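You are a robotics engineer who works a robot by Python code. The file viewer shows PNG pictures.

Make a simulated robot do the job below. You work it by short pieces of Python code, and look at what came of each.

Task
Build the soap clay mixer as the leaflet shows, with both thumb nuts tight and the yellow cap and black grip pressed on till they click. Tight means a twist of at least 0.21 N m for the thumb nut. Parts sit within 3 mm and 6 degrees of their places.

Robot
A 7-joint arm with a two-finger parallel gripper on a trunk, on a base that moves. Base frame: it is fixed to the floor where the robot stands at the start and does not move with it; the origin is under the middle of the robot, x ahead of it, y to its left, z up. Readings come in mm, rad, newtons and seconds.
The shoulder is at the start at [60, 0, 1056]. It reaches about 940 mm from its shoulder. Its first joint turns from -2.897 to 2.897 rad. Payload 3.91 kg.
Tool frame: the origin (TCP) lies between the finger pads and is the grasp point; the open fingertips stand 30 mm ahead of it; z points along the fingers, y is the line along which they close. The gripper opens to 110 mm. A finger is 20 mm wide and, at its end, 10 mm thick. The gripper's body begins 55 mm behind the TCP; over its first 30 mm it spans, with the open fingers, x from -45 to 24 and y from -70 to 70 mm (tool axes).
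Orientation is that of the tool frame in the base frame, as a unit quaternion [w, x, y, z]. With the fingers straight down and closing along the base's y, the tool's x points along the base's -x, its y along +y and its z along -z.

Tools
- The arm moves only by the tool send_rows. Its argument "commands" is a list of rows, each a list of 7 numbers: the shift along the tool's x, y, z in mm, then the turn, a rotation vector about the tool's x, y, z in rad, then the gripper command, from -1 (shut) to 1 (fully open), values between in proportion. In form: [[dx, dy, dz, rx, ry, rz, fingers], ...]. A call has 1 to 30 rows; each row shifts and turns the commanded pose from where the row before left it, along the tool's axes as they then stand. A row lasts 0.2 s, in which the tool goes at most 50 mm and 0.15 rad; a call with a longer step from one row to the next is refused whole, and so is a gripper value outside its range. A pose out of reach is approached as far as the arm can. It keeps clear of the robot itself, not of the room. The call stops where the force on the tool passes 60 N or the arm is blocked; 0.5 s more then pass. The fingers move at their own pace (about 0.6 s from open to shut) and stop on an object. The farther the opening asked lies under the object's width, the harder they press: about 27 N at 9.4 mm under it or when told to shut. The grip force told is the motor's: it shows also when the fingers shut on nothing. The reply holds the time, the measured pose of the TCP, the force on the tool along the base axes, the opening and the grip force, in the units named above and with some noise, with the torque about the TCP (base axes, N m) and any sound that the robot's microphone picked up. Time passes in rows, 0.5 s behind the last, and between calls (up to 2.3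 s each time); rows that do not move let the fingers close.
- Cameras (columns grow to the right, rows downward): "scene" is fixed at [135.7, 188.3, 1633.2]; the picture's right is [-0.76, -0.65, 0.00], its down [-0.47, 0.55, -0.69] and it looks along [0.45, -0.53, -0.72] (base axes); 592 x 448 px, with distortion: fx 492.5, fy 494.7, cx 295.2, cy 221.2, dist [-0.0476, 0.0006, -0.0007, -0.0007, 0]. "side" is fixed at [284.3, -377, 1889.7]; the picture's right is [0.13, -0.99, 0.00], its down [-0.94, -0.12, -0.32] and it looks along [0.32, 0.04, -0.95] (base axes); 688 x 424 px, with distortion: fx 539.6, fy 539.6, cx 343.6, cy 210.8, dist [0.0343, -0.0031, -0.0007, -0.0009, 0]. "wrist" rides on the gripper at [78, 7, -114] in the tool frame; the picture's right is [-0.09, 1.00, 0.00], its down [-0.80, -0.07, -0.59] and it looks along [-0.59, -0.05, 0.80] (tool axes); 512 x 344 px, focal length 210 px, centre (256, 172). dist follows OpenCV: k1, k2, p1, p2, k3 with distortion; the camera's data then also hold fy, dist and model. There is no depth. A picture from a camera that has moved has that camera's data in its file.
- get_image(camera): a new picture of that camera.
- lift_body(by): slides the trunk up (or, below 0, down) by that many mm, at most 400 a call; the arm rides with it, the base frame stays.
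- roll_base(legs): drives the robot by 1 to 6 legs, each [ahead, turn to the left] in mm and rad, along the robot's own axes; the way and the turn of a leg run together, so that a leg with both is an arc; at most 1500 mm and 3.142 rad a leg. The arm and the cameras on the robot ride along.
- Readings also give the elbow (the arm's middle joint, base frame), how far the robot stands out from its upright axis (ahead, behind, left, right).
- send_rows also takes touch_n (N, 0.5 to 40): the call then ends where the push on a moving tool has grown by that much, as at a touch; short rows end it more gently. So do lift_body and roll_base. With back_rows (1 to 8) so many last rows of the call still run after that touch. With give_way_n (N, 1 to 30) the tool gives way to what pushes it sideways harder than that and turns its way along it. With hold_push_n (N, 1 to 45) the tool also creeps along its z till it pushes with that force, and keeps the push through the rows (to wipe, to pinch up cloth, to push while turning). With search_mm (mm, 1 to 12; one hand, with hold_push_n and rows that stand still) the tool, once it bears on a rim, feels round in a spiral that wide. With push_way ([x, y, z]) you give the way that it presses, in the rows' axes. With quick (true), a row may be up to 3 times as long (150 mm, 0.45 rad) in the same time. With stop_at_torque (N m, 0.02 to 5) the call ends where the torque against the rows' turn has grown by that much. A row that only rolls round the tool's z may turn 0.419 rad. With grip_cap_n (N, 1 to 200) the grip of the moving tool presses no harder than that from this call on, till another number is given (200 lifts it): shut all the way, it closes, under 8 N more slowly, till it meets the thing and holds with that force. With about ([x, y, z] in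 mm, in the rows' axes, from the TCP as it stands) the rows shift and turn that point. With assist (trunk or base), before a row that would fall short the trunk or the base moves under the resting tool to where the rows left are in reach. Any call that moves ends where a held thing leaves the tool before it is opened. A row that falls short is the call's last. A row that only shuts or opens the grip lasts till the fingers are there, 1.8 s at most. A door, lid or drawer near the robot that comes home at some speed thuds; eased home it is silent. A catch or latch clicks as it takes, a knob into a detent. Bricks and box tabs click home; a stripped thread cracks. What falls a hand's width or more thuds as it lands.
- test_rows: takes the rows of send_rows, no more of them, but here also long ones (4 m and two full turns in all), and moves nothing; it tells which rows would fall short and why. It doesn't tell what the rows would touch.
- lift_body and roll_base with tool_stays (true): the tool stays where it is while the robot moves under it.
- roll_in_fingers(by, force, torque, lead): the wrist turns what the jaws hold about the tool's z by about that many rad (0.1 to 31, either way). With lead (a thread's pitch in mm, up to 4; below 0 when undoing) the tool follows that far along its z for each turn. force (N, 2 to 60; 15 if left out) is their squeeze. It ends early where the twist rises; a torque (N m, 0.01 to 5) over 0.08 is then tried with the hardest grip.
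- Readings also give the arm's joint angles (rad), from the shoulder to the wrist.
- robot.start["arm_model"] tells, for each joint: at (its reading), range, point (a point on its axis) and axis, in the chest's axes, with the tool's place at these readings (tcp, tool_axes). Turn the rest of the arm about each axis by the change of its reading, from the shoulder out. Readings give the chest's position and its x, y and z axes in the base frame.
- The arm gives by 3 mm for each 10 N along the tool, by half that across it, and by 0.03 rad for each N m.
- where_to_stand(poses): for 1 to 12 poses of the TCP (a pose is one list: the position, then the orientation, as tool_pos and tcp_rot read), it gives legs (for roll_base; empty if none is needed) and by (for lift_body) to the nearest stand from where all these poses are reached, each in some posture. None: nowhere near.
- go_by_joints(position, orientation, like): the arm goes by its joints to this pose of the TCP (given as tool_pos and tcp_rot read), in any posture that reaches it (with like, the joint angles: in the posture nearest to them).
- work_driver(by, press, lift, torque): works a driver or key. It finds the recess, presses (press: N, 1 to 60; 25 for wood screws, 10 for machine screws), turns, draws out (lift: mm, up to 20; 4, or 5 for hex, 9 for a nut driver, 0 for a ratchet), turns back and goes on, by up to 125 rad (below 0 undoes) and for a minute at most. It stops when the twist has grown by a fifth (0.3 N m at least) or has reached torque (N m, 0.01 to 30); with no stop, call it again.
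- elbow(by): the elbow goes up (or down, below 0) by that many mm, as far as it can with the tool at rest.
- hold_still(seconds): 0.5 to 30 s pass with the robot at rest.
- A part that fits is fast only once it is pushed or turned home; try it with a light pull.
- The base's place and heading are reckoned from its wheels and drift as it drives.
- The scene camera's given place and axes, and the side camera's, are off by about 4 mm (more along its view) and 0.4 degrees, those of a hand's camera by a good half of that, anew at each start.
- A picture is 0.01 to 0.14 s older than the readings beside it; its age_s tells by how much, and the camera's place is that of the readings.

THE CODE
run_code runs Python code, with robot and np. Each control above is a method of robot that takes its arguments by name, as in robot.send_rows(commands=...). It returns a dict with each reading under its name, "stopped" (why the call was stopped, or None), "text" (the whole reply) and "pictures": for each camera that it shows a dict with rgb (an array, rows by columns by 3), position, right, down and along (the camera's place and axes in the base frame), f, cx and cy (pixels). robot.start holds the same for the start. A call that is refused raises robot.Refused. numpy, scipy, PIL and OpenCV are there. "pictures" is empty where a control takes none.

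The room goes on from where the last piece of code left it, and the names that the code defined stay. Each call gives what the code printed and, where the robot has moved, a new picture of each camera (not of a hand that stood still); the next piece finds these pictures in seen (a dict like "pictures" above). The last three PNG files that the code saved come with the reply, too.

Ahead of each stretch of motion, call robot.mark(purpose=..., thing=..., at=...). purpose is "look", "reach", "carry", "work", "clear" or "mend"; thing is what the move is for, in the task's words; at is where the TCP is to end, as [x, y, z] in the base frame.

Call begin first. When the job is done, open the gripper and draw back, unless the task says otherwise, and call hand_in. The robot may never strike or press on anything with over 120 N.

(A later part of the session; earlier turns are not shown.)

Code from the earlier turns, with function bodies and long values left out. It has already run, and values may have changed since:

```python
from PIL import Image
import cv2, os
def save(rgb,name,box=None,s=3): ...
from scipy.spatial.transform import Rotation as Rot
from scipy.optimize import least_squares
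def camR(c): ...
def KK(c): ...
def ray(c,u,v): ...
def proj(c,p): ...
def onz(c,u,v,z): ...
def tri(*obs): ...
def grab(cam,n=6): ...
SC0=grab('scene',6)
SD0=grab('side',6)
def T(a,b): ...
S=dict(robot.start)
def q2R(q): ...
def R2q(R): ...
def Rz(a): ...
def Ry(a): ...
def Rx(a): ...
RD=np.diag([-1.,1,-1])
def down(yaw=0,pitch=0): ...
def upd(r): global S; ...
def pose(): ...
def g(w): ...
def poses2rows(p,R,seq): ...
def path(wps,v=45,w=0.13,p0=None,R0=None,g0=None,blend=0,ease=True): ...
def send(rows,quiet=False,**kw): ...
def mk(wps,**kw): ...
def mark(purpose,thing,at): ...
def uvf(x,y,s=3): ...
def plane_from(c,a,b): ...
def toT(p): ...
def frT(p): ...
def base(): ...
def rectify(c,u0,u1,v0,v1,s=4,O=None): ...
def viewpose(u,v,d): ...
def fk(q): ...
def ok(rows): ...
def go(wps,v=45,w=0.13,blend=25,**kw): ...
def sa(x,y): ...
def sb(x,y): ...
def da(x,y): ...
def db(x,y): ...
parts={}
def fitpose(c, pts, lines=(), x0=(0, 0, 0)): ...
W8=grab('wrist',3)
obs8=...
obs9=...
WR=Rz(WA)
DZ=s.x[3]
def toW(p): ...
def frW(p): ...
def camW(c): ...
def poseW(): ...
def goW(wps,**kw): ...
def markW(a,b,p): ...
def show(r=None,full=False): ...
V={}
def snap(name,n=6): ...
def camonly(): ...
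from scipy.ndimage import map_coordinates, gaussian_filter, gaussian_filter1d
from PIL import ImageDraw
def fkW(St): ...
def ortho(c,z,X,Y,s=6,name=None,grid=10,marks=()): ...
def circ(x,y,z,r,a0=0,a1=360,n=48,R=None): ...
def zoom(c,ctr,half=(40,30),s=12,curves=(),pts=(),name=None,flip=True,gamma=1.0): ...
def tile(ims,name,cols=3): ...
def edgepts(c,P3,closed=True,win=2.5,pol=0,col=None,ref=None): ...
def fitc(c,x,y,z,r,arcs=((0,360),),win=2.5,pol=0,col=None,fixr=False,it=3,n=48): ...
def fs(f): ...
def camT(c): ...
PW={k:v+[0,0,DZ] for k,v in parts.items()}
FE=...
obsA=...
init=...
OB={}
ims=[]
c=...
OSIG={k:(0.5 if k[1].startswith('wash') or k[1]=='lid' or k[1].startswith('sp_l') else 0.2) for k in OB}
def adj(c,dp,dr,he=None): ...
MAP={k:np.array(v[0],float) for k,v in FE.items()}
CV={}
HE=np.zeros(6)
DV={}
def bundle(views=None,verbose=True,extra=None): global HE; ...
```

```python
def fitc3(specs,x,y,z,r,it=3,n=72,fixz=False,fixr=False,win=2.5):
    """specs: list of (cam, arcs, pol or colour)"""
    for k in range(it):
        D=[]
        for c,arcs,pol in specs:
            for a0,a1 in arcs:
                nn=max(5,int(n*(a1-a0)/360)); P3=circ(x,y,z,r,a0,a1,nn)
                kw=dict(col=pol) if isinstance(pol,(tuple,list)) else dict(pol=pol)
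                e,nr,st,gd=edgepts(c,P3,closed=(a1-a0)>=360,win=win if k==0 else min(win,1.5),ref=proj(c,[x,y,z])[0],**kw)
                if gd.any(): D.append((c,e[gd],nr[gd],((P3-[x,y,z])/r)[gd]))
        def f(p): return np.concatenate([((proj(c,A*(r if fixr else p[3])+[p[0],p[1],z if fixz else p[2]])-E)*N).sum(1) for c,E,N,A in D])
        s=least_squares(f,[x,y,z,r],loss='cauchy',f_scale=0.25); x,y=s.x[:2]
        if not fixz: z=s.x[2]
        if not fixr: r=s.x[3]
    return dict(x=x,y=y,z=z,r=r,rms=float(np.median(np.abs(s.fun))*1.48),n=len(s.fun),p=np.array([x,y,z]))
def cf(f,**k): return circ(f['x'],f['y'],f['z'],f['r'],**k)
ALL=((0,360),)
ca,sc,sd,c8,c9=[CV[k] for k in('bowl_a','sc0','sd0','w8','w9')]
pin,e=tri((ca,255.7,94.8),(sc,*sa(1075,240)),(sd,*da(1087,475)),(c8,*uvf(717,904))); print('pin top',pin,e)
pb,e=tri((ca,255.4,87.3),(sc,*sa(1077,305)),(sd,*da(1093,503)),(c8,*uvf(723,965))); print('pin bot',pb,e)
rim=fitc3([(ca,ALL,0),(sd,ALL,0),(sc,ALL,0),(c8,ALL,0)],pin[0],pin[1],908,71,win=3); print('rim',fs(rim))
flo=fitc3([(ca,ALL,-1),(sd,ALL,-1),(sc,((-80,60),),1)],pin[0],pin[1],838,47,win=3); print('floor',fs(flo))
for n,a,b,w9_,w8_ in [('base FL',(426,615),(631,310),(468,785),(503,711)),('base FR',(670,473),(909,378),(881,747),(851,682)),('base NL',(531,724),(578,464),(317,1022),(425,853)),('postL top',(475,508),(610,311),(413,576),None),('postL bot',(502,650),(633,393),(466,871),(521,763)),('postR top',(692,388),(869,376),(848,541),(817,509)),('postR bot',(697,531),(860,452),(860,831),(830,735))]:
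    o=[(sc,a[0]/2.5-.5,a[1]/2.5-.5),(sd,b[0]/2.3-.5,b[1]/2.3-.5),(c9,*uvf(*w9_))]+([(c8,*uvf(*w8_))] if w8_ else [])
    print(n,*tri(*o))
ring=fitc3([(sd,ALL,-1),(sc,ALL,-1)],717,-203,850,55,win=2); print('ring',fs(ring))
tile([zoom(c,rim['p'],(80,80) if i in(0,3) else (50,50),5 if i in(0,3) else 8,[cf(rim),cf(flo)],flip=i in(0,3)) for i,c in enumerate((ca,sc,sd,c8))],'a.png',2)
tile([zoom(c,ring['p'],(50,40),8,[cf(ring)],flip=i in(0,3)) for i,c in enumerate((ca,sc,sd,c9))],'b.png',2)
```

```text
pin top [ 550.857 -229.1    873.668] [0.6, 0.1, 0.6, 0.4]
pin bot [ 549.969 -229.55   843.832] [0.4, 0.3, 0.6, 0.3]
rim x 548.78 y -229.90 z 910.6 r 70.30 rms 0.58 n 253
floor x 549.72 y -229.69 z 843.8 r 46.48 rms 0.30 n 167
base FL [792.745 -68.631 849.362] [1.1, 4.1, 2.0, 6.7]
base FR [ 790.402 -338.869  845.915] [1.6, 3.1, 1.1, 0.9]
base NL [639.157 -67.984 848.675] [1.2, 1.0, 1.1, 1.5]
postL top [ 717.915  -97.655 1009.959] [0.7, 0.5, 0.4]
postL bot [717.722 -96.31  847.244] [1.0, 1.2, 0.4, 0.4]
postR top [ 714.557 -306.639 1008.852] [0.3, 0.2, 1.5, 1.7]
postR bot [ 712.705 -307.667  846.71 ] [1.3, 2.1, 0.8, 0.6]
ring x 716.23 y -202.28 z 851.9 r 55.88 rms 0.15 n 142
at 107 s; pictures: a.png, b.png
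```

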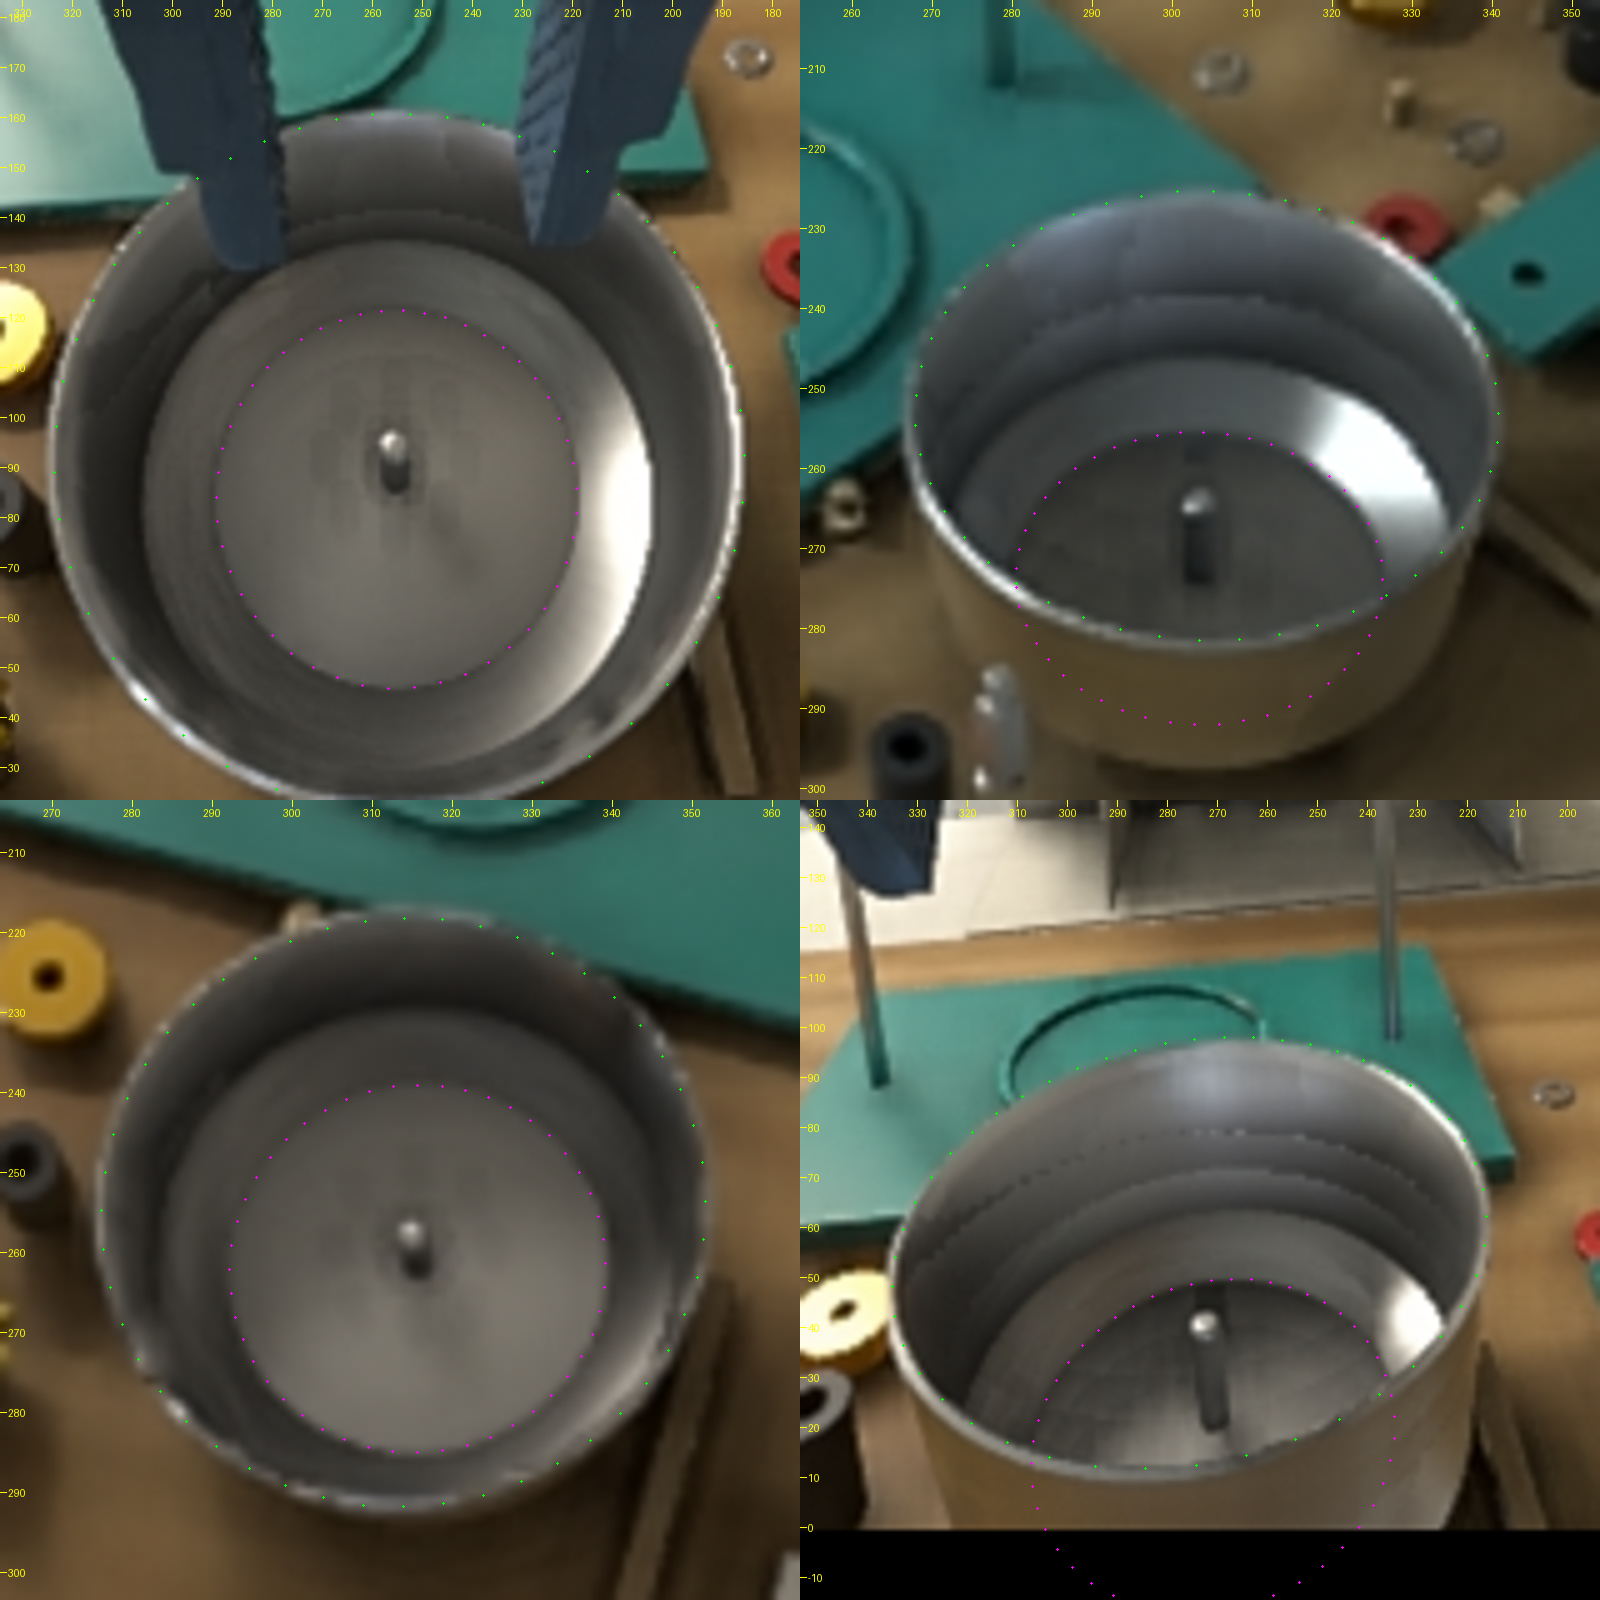

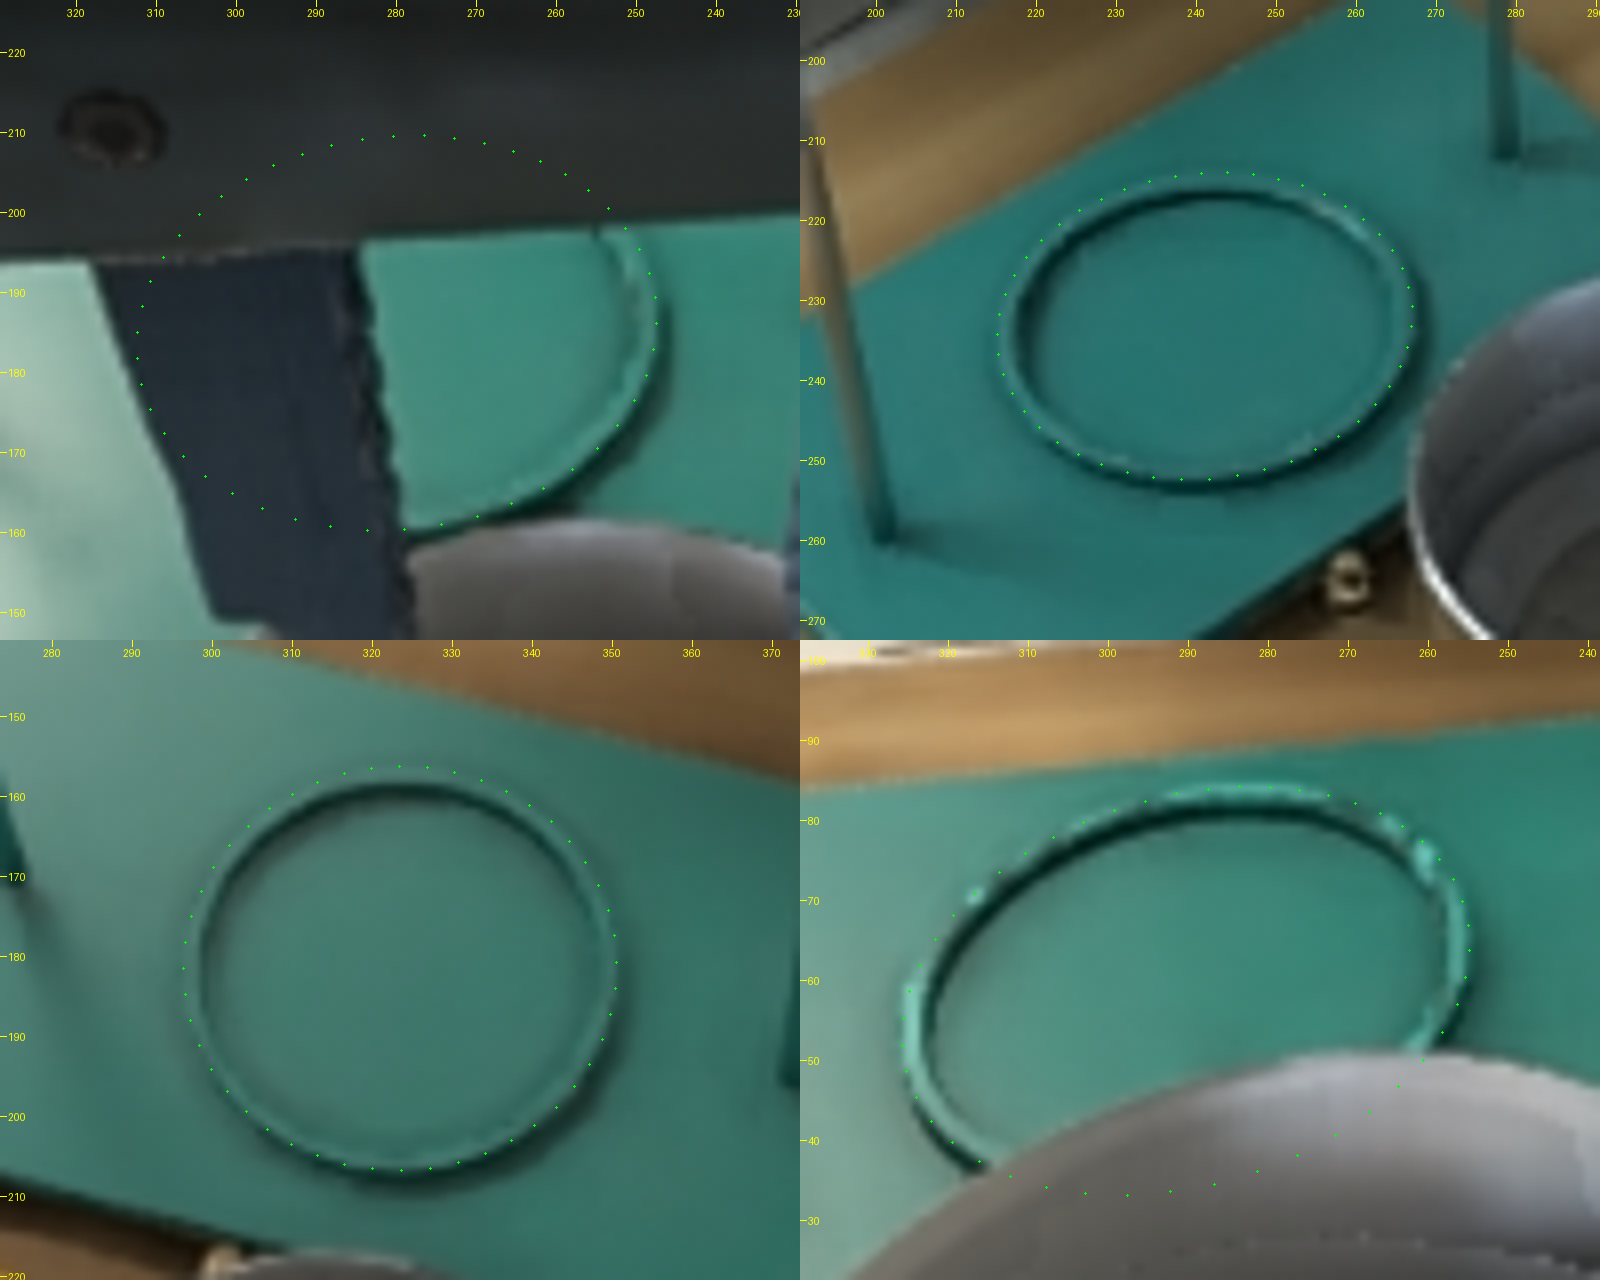

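```python
HT=[]  # cam-in-tool samples
def addHT(c):
    for p,R in (c['tool'],fkW(c['S'])): HT.append((R.T@(c['position']-p),Rot.from_matrix(R.T@camR(c).T).as_quat()))
for n in('w9','bowl_a'): addHT(V[n])
def handeye():
    return np.mean([h[0] for h in HT],0), Rot.from_quat([h[1] for h in HT]).mean().as_matrix()
def tool_from_cam(c,corrected=False):
    hp,hR=handeye()
    if corrected: hp=hp+hR@HE[:3]; hR=hR@Rot.from_rotvec(HE[3:]).as_matrix()
    R=Rot.from_matrix(camR(c).T@hR.T).as_matrix(); return c['position']-R@hp,R
def yawof(R): return np.degrees(np.arctan2(-R[0,1],R[1,1]))
def ps(p,R): return '%s tilt %s yaw %.2f'%(np.round(p,2),np.round(R[:2,2]*1000,1),yawof(R))
def est(c=None,verbose=False):
    c=c or camonly()
    L=[poseW(),fkW(S),tool_from_cam(c)]
    if verbose:
        for n,(p,R) in zip(('read','fk','cam'),L): print('  ',n,ps(p,R))
    return np.mean([l[0] for l in L],0), Rot.from_matrix([l[1] for l in L]).mean().as_matrix()
print(handeye()); print(ps(*est(verbose=True))); print('map',ps(*tool_from_cam(CV['bowl_a'],True)))
CUR=[*est()]
CUR[0]=tool_from_cam(CV['bowl_a'],True)[0]
LOG=[]
def mv(wps,v=45,w=0.13,blend=25,extra=0,ease=True,**kw):
    """move from the believed pose CUR (work frame)"""
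    seq=path(wps,v=v,w=w,p0=CUR[0],R0=CUR[1],blend=blend,ease=ease)
    seq+= [seq[-1]]*extra
    rows=poses2rows(CUR[0],CUR[1],seq)
    if not ok(rows): raise RuntimeError('not in reach')
    r=send(rows,**kw)
    e=est()
    if r['stopped']: CUR[:]=e
    else: CUR[:]=seq[-1][:2]
    LOG.append((seq[-1][:2],e,r['stopped']))
    print('   cmd',ps(*seq[-1][:2]),'| est',ps(*e))
    return r
def snap(name,n=6):
    c=camW(grab('wrist',n)); c['S']={k:v for k,v in S.items() if k!='pictures'}; c['tool']=poseW(); c['cur']=(CUR[0].copy(),CUR[1].copy()); V[name]=c; addHT(c); CV[name]=adj(c,np.zeros(3),np.zeros(3),HE); return CV[name]
def big(c,name='a.png'): save(c['rgb'][::-1,::-1],name,(0,130,512,344),3)
markW('reach','bowl',[550,-229.6,880])
mv([([550,-229.6,915],down(0),g(26))])
c=snap('bowl_b'); est(verbose=True)
f=fitc(c,549.7,-229.7,843.8,46.5,arcs=((70,290),),pol=-1); print(fs(f))
zoom(c,(256,100),(100,75),6,[cf(f),circ(f['x'],f['y'],843.8,4),circ(f['x'],f['y'],872,4)],name='a.png')
```

```text
(array([  78.024,    6.005, -115.478]), array([[-0.09 , -0.801, -0.592],
       [ 0.996, -0.073, -0.053],
       [-0.   , -0.594,  0.804]]))
   read [ 555.33 -227.58 1010.1 ] tilt [6.1 3.8] yaw -0.07
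   fk [ 554.41 -228.29 1009.8 ] tilt [4.1 3.2] yaw -0.14
   cam [ 553.72 -227.52 1010.03] tilt [4.1 1.8] yaw -0.05
[ 554.49 -227.8  1009.98] tilt [4.8 2.9] yaw -0.09
map [ 554.05 -227.48 1010.38] tilt [4.2 2.1] yaw 0.00
t 108.9 W [549.4, -229.4, 914.0] z [-0.002, -0.006] yaw -0.07 F [-0.4, 0.1, 0.1] M [0.03, 0.02, -0.02] w 26.2 0.1 | stop: None | q [-0.579, 0.15, -0.496, 2.126, 0.087, 0.888, 0.017] elb [255.0, -237.0, 1312.0]
   >> joints allow a turn about the tool's z of: [4.014, -3.142]
   cmd [ 550.  -229.6  915. ] tilt [ 0. -0.] yaw -0.00 | est [ 549.13 -229.86  914.29] tilt [-2.4 -4.1] yaw -0.02
   read [ 549.42 -229.36  914.  ] tilt [-2.2 -5.9] yaw -0.07
   fk [ 549.28 -231.41  914.35] tilt [-2.4 -4. ] yaw -0.12
   cam [ 548.91 -229.35  914.41] tilt [-2.6 -3.3] yaw 0.05
x 549.20 y -227.14 z 843.8 r 45.83 rms 0.14 n 29
at 109 s; pictures: scene, wrist, side, a.png
```

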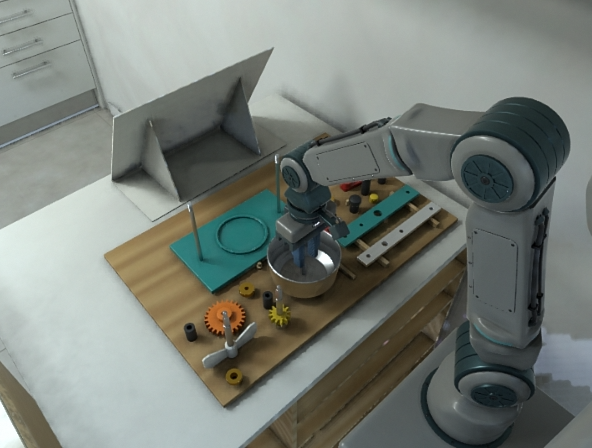

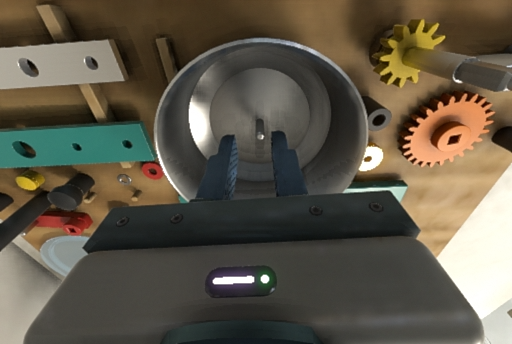

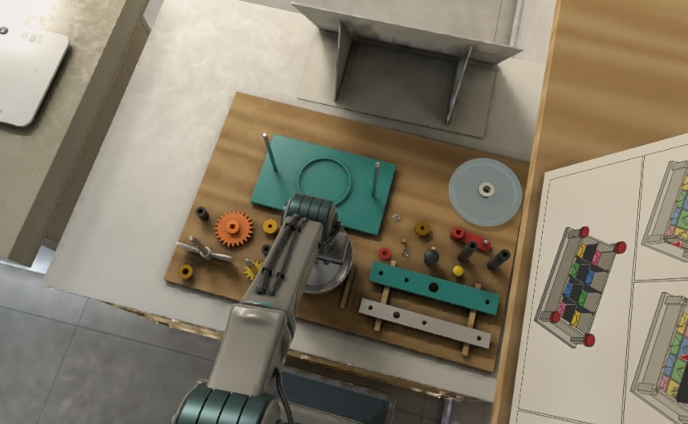

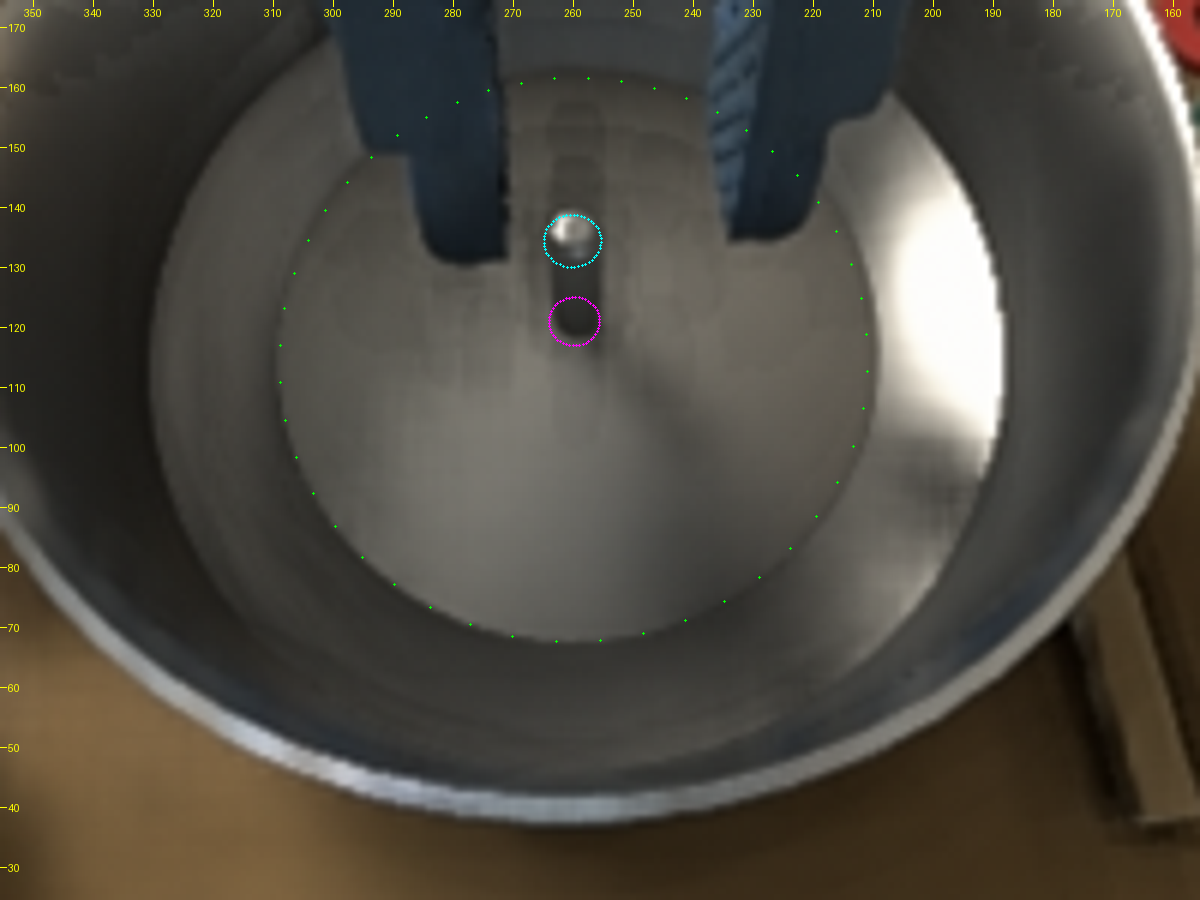

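```python
FR={k:v[1] for k,v in FE.items()}; FP={k:v[2] for k,v in FE.items()}; FA={}
def observe(vn,names,showit=None,win=2.0,sig=0.2):
    c=CV[vn]; ims=[]
    for k in names:
        P_=MAP[k]; pol=FP.get(k,0); kw=dict(col=pol) if isinstance(pol,tuple) else dict(pol=pol)
        f=fitc(c,*P_,FR[k],arcs=FA.get(k,ALL),win=win,n=32 if FR[k]<20 else 72,**kw)
        if f is None: print('none',k); continue
        OB[(vn,k)]=f['uv']; OSIG[(vn,k)]=0.5 if k.startswith('wash') else sig
        if showit:
            h=int(max(10,np.abs(proj(c,cf(f))-f['uv']).max()+4)); I=zoom(c,f['uv'],(h,h),max(1,200//(2*h)),curves=[cf(f,n=20)],flip=vn[:2] not in('sc','sd')); ImageDraw.Draw(I).text((30,I.height-15),'%s r%.1f'%(k,f['r']),fill=(255,255,255)); ims.append(I)
    if showit and ims: tile(ims,showit,7)
def pnp(vn,sg=(0.9,0.002)):
    ks=[k for v,k in OB if v==vn]
    def f(d):
        c=adj(V[vn],d[:3],d[3:],HE); e=((proj(c,[MAP[k] for k in ks])-[OB[(vn,k)] for k in ks])/np.array([OSIG[(vn,k)] for k in ks])[:,None]).ravel()
        return np.r_[d[:3]/sg[0],d[3:]/sg[1],np.sign(e)*np.sqrt(8*np.log1p(e*e/8))]
    d=least_squares(f,np.zeros(6),x_scale=[1]*3+[.003]*3).x; DV[vn]=d; CV[vn]=adj(V[vn],d[:3],d[3:],HE)
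    print(vn,'dv',d[:3].round(2),(d[3:]*1000).round(1),{k:round(float(np.linalg.norm(proj(CV[vn],MAP[k])[0]-OB[(vn,k)])),2) for k in ks})
    return CV[vn]
MAP['floor']=flo['p']; FR['floor']=46.5; FP['floor']=0
for vn in('bowl_a','sd0'): observe(vn,['floor'])
observe('bowl_b',['tealL','tealP','tealC','greyL','greyP','red','wash2','sp_s2','gear','floor'],'a.png')
bundle(); print(MAP['floor'])
print('map',ps(*tool_from_cam(CV['bowl_b'],True)))
def camtool(c):
    hp,hR=handeye(); hp=hp+hR@HE[:3]; hR=hR@Rot.from_rotvec(HE[3:]).as_matrix()
    d=dict(c); d['position']=hp; d['right'],d['down'],d['along']=hR.T; return d
def fingers(w):
    L=[]
    for s in(1,-1):
        for x in(10,-10): L.append(np.c_[np.full(30,x),np.full(30,s*w/2),np.linspace(-30,30,30)])
        L.append(np.c_[np.full(10,10),s*(w/2+np.linspace(0,10,10)),np.full(10,30)])
    return L
tile([zoom(camtool(V['bowl_b']),(255,160),(60,42),7,fingers(26.2)),zoom(camtool(V['w9']),(185,165),(60,42),7,fingers(109.9)),zoom(camtool(V['w9']),(335,160),(60,42),7,fingers(109.9)),zoom(camtool(V['bowl_a']),(255,160),(60,42),7,fingers(36.2))],'b.png',2)
```

```text
HE [-0.144  0.565 -1.704] [-1.537 -1.468 -1.214]
bowl_a [0.48 0.59 0.25] [ 0.7 -1.   0.9] n 17 rms 0.13 {}
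bowl_b [-0.13 -0.9   0.03] [-0.9 -0.   0.1] n 10 rms 0.36 {'wash2': 1.1}
sc0 [ 0.37 -0.05  0.11] [-0.1  2.3 -3.4] n 18 rms 0.43 {'sp_l1': 0.8, 'wash1': 1.0, 'wash2': 1.3}
sd0 [ 4.49  1.38 -3.54] [-1.3  5.4  1.8] n 21 rms 0.22 {'wash2': 0.9}
w8 [-0.42  0.79 -0.87] [-0.3  2.2 -2.1] n 13 rms 0.29 {'wash2': 1.0}
w9 [-0.35  0.23 -0.17] [ 0.6  0.5 -0.5] n 4 rms 0.36 {'wash1': 0.7}
[ 549.08  -228.909  846.791]
map [ 548.78 -230.33  914.44] tilt [-2.6 -4.1] yaw 0.06
at 109 s; pictures: a.png, b.png
```

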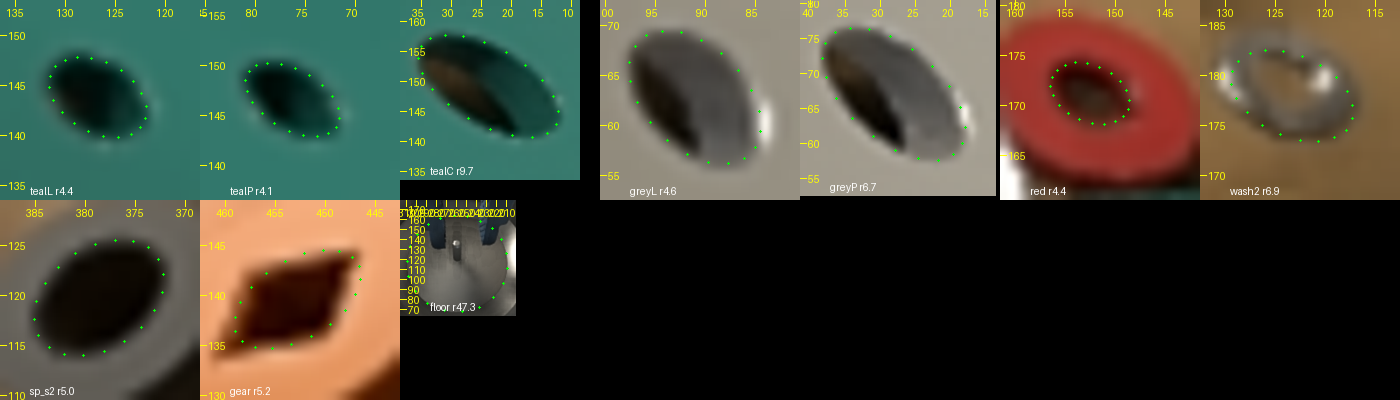

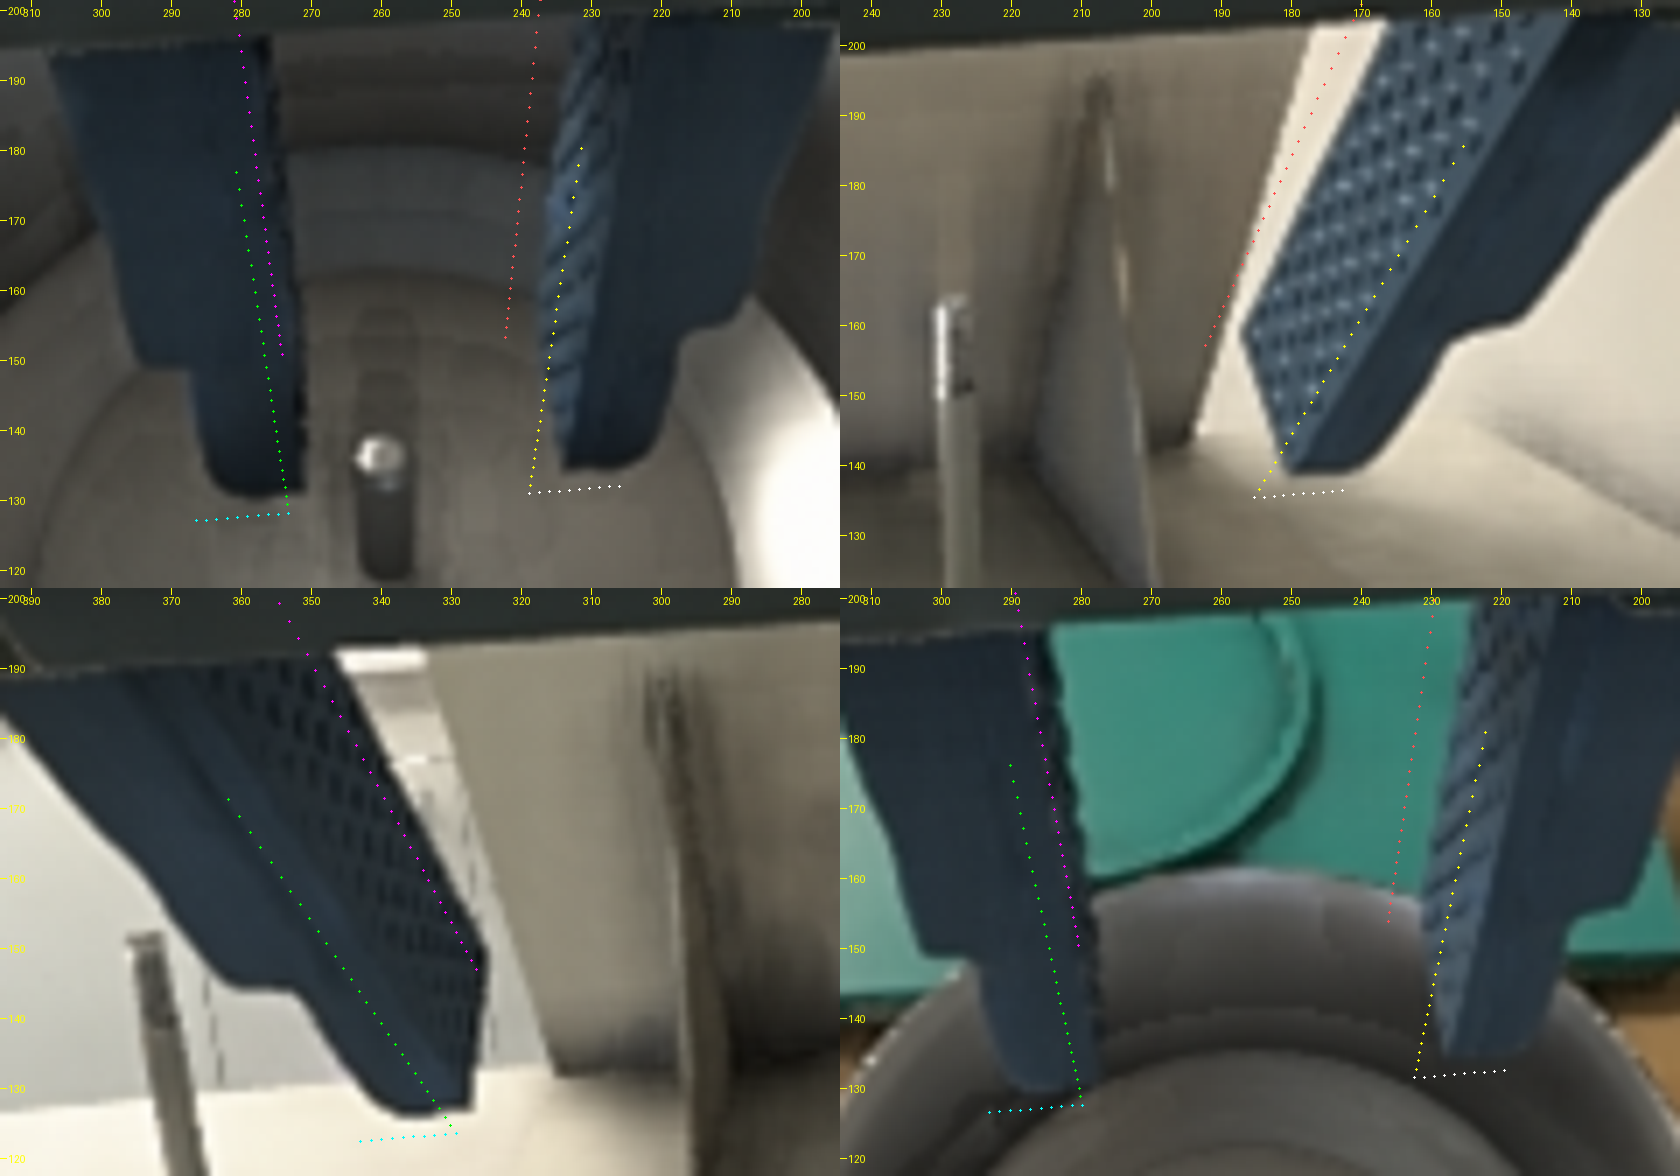

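```python
FO=[((1,-1,109.9),(180.5,138.8)),((-1,-1,109.9),(187.3,158.7)),((1,1,109.9),(327.0,127.3)),((-1,1,109.9),(324.5,148.7)),((1,-1,26.2),(234.3,134.5)),((1,1,26.2),(270.7,131.3)),((1,-1,36.2),(228.7,134.8)),((1,1,36.2),(277.5,130.8))]
def fres(he,hw=9.3,dw=0):
    hp,hR=handeye(); d=dict(V['w9']); d['position']=hp+hR@he[:3]; d['right'],d['down'],d['along']=(hR@Rot.from_rotvec(he[3:]).as_matrix()).T
    return (proj(d,[[a*hw,b*(w+dw)/2,30] for (a,b,w),uv in FO])-[uv for _,uv in FO]).ravel()
s=least_squares(lambda x:np.r_[fres(np.r_[x[:3],HE[3:]],x[3],x[4])],[0,0,0,10,0]); print(s.x,s.fun)
s2=least_squares(lambda x:np.r_[fres(x[:6],x[6],x[7]),x[3:6]/0.02],[0,0,0,0,0,0,10,0]); print(s2.x,s2.fun)
FHW,FDW=s.x[3:]
EXTRA=lambda M,he: list(fres(he,FHW,FDW)/0.4)
bundle(extra=EXTRA); print(MAP['floor'],camtool(V['w9'])['position'])
print('map',ps(*tool_from_cam(CV['bowl_b'],True)))
for k,v in MAP.items(): print(k,v.round(2),end='; ')
```

```text
[ 2.514 -1.594 -0.067  9.218  1.133] [ 0.181 -0.004  0.154  0.176  0.159 -0.383  0.04  -0.208  0.311 -0.078 -0.043  0.199 -0.612  0.151 -0.177  0.158]
[ 1.879 -1.294 -0.048  0.     0.002 -0.003  9.213  1.13 ] [ 0.14  -0.157  0.033  0.07   0.138 -0.227 -0.046 -0.081  0.375 -0.125  0.026  0.228 -0.554  0.091 -0.112  0.202  0.014  0.123 -0.132]
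HE [ 2.213 -1.163 -0.218] [ 0.875  0.483 -2.72 ]
bowl_a [0.78 0.56 0.37] [ 0.4 -1.5  1. ] n 17 rms 0.12 {}
bowl_b [ 0.06 -0.87  0.28] [-1.1 -0.3  0.3] n 10 rms 0.39 {'wash2': 1.2}
sc0 [ 0.56  0.52 -1.41] [ 0.7  4.2 -0.8] n 18 rms 0.44 {'sp_l1': 0.8, 'wash1': 1.0, 'wash2': 1.3}
sd0 [ 5.73  2.77 -6.46] [-0.5  6.7  4.3] n 21 rms 0.22 {'wash2': 0.8}
w8 [-1.48  0.49 -0.74] [ 1.1  2.  -2. ] n 13 rms 0.28 {'wash2': 0.9}
w9 [-0.75  0.24 -0.52] [ 0.9  1.3 -0.8] n 4 rms 0.39 {'wash1': 0.7}
[ 548.522 -226.176  844.837] [  79.102    8.622 -115.1  ]
map [ 549.01 -230.33  914.72] tilt [-2.2 -4.4] yaw 0.07
tealL [ 557.47 -355.21  850.54]; tealP [ 556.34 -406.26  850.27]; tealC [ 555.15 -460.31  850.12]; tealR [ 552.53 -565.22  850.01]; greyL [ 487.04 -350.73  850.98]; greyP [ 485.93 -401.86  850.47]; greyC [ 484.62 -456.15  849.92]; greyR [ 481.83 -560.82  850.11]; red [ 601.92 -353.12  835.04]; wash1 [ 682.58 -361.68  828.95]; wash2 [ 612.57 -394.74  832.07]; nut1 [ 597.83 -116.7   845.  ]; nut2 [ 669.61 -415.79  843.72]; sp_s1 [588.35  22.   865.27]; sp_s2 [ 546.13 -127.42  865.1 ]; sp_l1 [ 632.13 -506.26  923.56]; sp_l2 [ 629.91 -565.56  925.98]; gear [577.32 -46.21 852.66]; bush [468.23  16.12 848.19]; lid [ 780.34 -526.28  849.92]; floor [ 548.52 -226.18  844.84];
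at 109 s; pictures: none, as the robot has not moved
```

```python
MAP['ring']=ring['p']+[0,3.8,-2]; FR['ring']=55.8; FP['ring']=-1
for vn in('sc0','sd0'): observe(vn,['ring'])
for k,o in dict(postL={'sc0':(475/2.5-.5,508/2.5-.5),'sd0':(610/2.3-.5,311/2.3-.5),'w9':uvf(413,576)},postR={'sc0':(692/2.5-.5,388/2.5-.5),'sd0':(869/2.3-.5,376/2.3-.5),'w9':uvf(848,541),'w8':uvf(817,509)}).items():
    MAP[k]=np.array([716,-200,1008.])
    for vn,uv in o.items(): OB[(vn,k)]=np.array(uv); OSIG[(vn,k)]=0.7
def EXTRA(M,he):
    r=list(fres(he,FHW,FDW)/0.4)
    for grp in (['tealL','tealP','tealC','tealR'],['greyL','greyP','greyC','greyR'],['nut1','nut2'],['sp_s1','sp_s2'],['sp_l1','sp_l2'],['wash1','wash2'],['postL','postR']):
        grp=[k for k in grp if k in M]
        r+=[(M[k][2]-M[grp[0]][2])/0.1 for k in grp[1:]]
    return r
for k in [k for k in OB if k[1].startswith('wash')]: OSIG[k]=0.8
bundle(extra=EXTRA)
for k,v in MAP.items(): print(k,v.round(2),end='; ')
p,R=tool_from_cam(CV['bowl_b'],True); print('\nmap',ps(p,R),camtool(V['w9'])['position'])
c=CV['bowl_b']
pin,e=tri((CV['bowl_a'],255.7,94.8),(CV['sc0'],*sa(1075,240)),(CV['sd0'],*da(1087,475)),(CV['w8'],*uvf(717,904)),(c,260.2,136.2)); print('pin top',pin,e)
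```

```text
HE [ 2.442 -1.444 -0.251] [-0.835 -0.711 -3.684]
bowl_a [0.66 0.62 0.5 ] [ 0.4 -1.4  0.7] n 17 rms 0.16 {}
bowl_b [ 0.05 -0.88  0.35] [-1.4 -0.4 -0.1] n 10 rms 0.38 {'wash2': 1.1}
sc0 [-0.46  1.62 -2.26] [-0.7  3.  -0.8] n 21 rms 0.44 {'sp_l1': 0.8, 'wash1': 1.2, 'wash2': 1.3}
sd0 [ 4.67  2.46 -7.02] [-0.3  5.5  4.5] n 24 rms 0.18 {'wash2': 0.7}
w8 [-2.05  0.53 -1.13] [ 0.5  0.4 -0.9] n 14 rms 0.42 {'postR': 0.9, 'wash2': 1.2}
w9 [-0.55  0.17 -0.68] [ 0.1  1.3 -0.3] n 6 rms 0.47 {'wash1': 0.9}
tealL [ 557.5  -355.36  850.86]; tealP [ 556.29 -406.29  850.85]; tealC [ 555.06 -460.26  850.85]; tealR [ 552.45 -565.13  850.86]; greyL [ 487.09 -351.07  850.84]; greyP [ 485.94 -401.95  850.84]; greyC [ 484.59 -455.94  850.83]; greyR [ 481.8  -560.72  850.84]; red [ 601.86 -353.22  835.63]; wash1 [ 681.09 -361.19  831.53]; wash2 [ 613.24 -395.46  831.53]; nut1 [ 598.01 -116.82  844.81]; nut2 [ 669.29 -415.71  844.8 ]; sp_s1 [588.46  21.94 864.92]; sp_s2 [ 546.21 -127.52  864.92]; sp_l1 [ 631.75 -505.84  924.78]; sp_l2 [ 630.46 -566.26  924.78]; gear [577.44 -46.32 852.38]; bush [468.33  16.03 847.7 ]; lid [ 779.87 -526.09  851.31]; floor [ 548.58 -226.34  844.92]; ring [ 715.63 -198.39  850.31]; postL [ 718.02  -94.26 1007.06]; postR [ 714.06 -302.96 1007.06]; 
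map [ 549.  -230.4  914.8] tilt [-2.2 -4.7] yaw 0.04 [  79.326    8.872 -114.959]
pin top [ 550.331 -225.457  871.791] [0.4, 0.2, 0.8, 0.5, 0.8]
at 109 s; pictures: none, as the robot has not moved
```

```python
def slerp(R1,R2,f): return R1@Rot.from_rotvec(Rot.from_matrix(R1.T@R2).as_rotvec()*f).as_matrix()
def sync(vn,f=0.5):
    p,R=tool_from_cam(CV[vn],True); CUR[0]=p; CUR[1]=slerp(CUR[1],R,f); print('sync',ps(p,R))
def grip(w,n=1,**kw):
    r=send([[0,0,0,0,0,0,g(w)]]*n,**kw); return r
sync('bowl_b')
markW('reach','bowl',[549,-226.1,880])
mv([([549,-226.1,905],down(0),g(24)),([549,-226.1,880],down(0),g(20))],v=20,blend=6)
grip(0,grip_cap_n=200)
c=snap('bowl_c'); est(verbose=True); big(c)
```

```text
sync [ 549.  -230.4  914.8] tilt [-2.2 -4.7] yaw 0.04
t 110.5 W [549.3, -227.4, 879.3] z [-0.0, -0.004] yaw -0.07 F [-0.0, -0.3, 0.3] M [0.01, 0.01, 0.04] w 20.3 0.1 | stop: None | q [-0.56, 0.215, -0.476, 2.171, 0.138, 0.785, -0.019] elb [276.0, -226.0, 1302.0]
   >> joints allow a turn about the tool's z of: [4.014, -3.142]
   cmd [ 549.  -226.1  880. ] tilt [0. 0.] yaw -0.00 | est [ 549.31 -227.08  878.74] tilt [-1.3 -1.9] yaw -0.10
t 111.0 W [549.2, -227.3, 879.4] z [-0.0, -0.002] yaw -0.07 F [-0.2, -0.4, -1.0] M [-0.02, -0.03, -0.02] w 7.6 27.1 | stop: None | q [-0.56, 0.213, -0.475, 2.171, 0.138, 0.785, -0.019] elb [276.0, -226.0, 1302.0]
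   >> mean force: [-0.24, 0.38, -0.14] / joints allow a turn about the tool's z of: [4.014, -3.142]
   read [ 549.23 -227.34  879.4 ] tilt [-0.1 -2. ] yaw -0.07
   fk [ 549.48 -226.83  879.21] tilt [0.3 0.4] yaw -0.13
   cam [ 549.21 -226.53  878.67] tilt [-1.2 -0.7] yaw -0.04
at 111 s; pictures: scene, wrist, side, a.png
```

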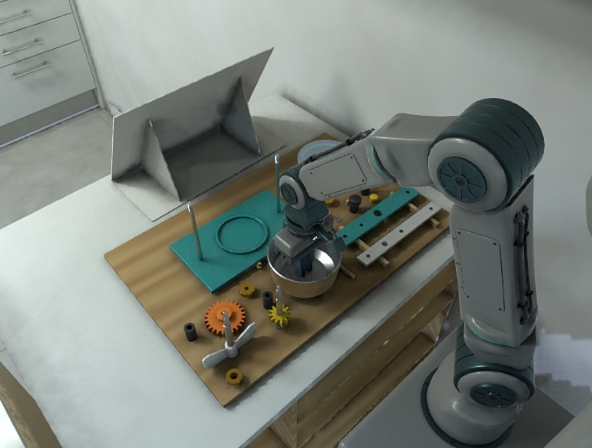

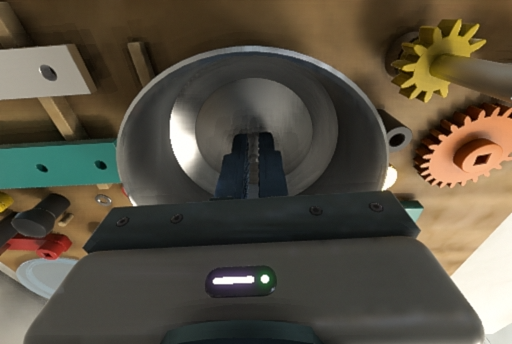

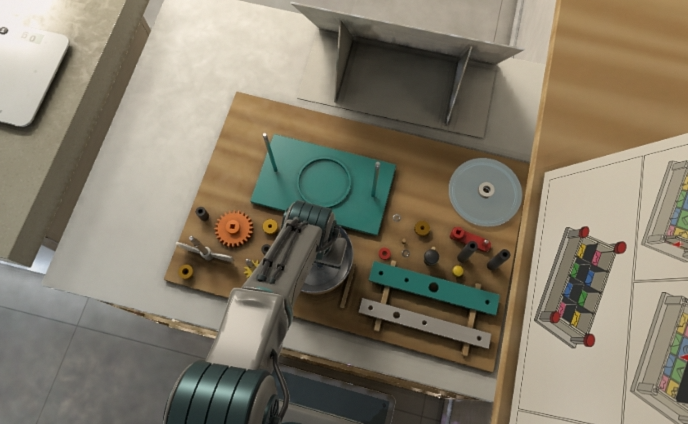

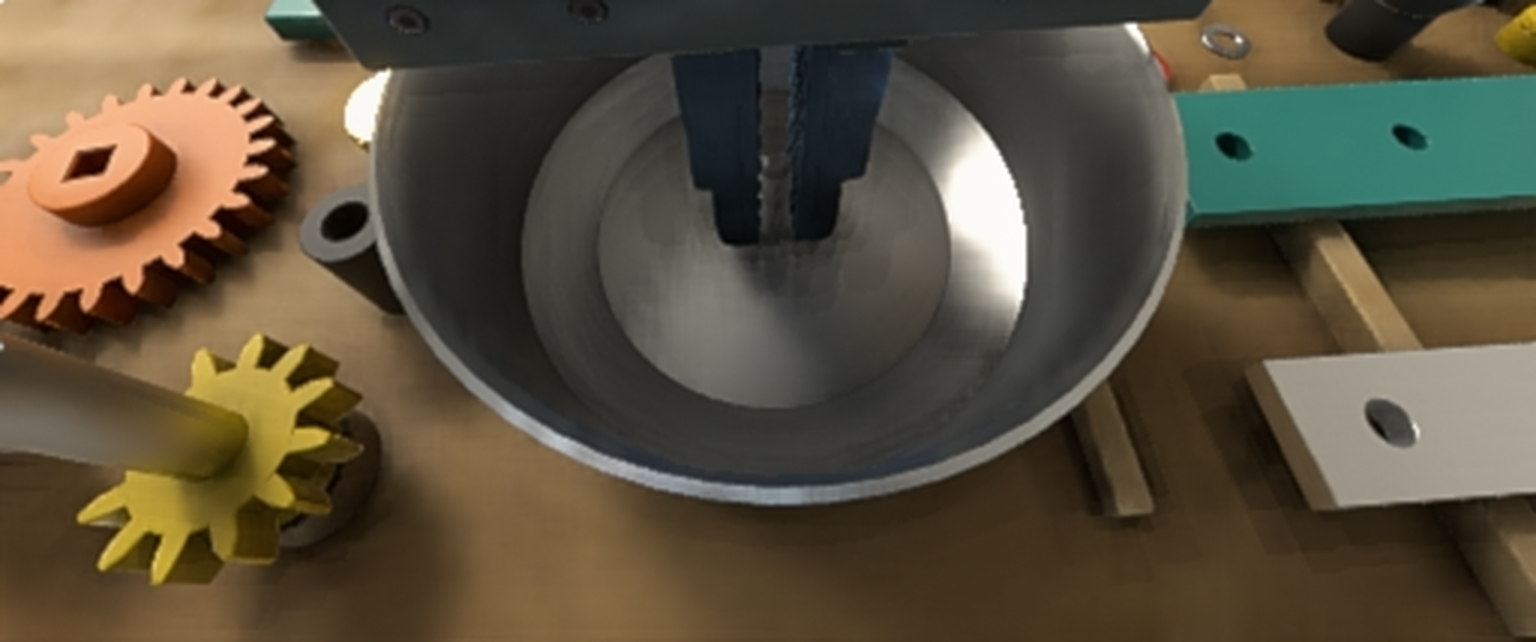

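```python
ct=camtool(V['bowl_c'])
def inhand(c):
    """camera in a frame fixed to the tool, with z up and x ahead as at yaw 0"""
    d=camtool(c); d.pop('spl',None)
    for k in('position','right','down','along'): d[k]=RD@d[k]
    return d
ch=inhand(V['bowl_c'])
for z in(-33,-35,-37):
    f=fitc(ch,0,0,z,46.5,arcs=((40,320),),win=3); print(fs(f))
markW('carry','bowl',[715.6,-198.4,895])
mv([([549,-226.1,925],down(0)),([715.6,-198.4,925],down(0)),([715.6,-198.4,908],down(0))],v=35,blend=14,extra=2)
c=snap('bowl_d'); ch=inhand(V['bowl_d'])
f=fitc(ch,0,0,-35,46.5,arcs=((40,320),),win=3); print(fs(f))
big(c)
```

```text
x -2.38 y 0.03 z -33.0 r 45.63 rms 0.22 n 36
x -1.34 y -0.10 z -35.0 r 46.25 rms 0.25 n 36
x -0.26 y -0.21 z -37.0 r 46.87 rms 0.23 n 36
t 113.1 W [715.9, -198.7, 906.1] z [-0.0, -0.002] yaw -0.07 F [0.5, 0.9, -4.3] M [0.02, -0.0, 0.02] w 7.7 27.1 | stop: None | q [-0.456, 0.578, -0.45, 1.536, 0.271, 1.093, -0.073] elb [393.0, -186.0, 1242.0]
   >> mean force: [0.66, 0.52, -4.61] / joints allow a turn about the tool's z of: [3.665, -3.84]
   cmd [ 715.6 -198.4  908. ] tilt [0. 0.] yaw -0.00 | est [ 716.77 -198.9   906.11] tilt [-1.5 -1.2] yaw -0.08
x -1.29 y -0.26 z -35.0 r 46.05 rms 0.30 n 35
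at 113 s; pictures: scene, wrist, side, a.png
```

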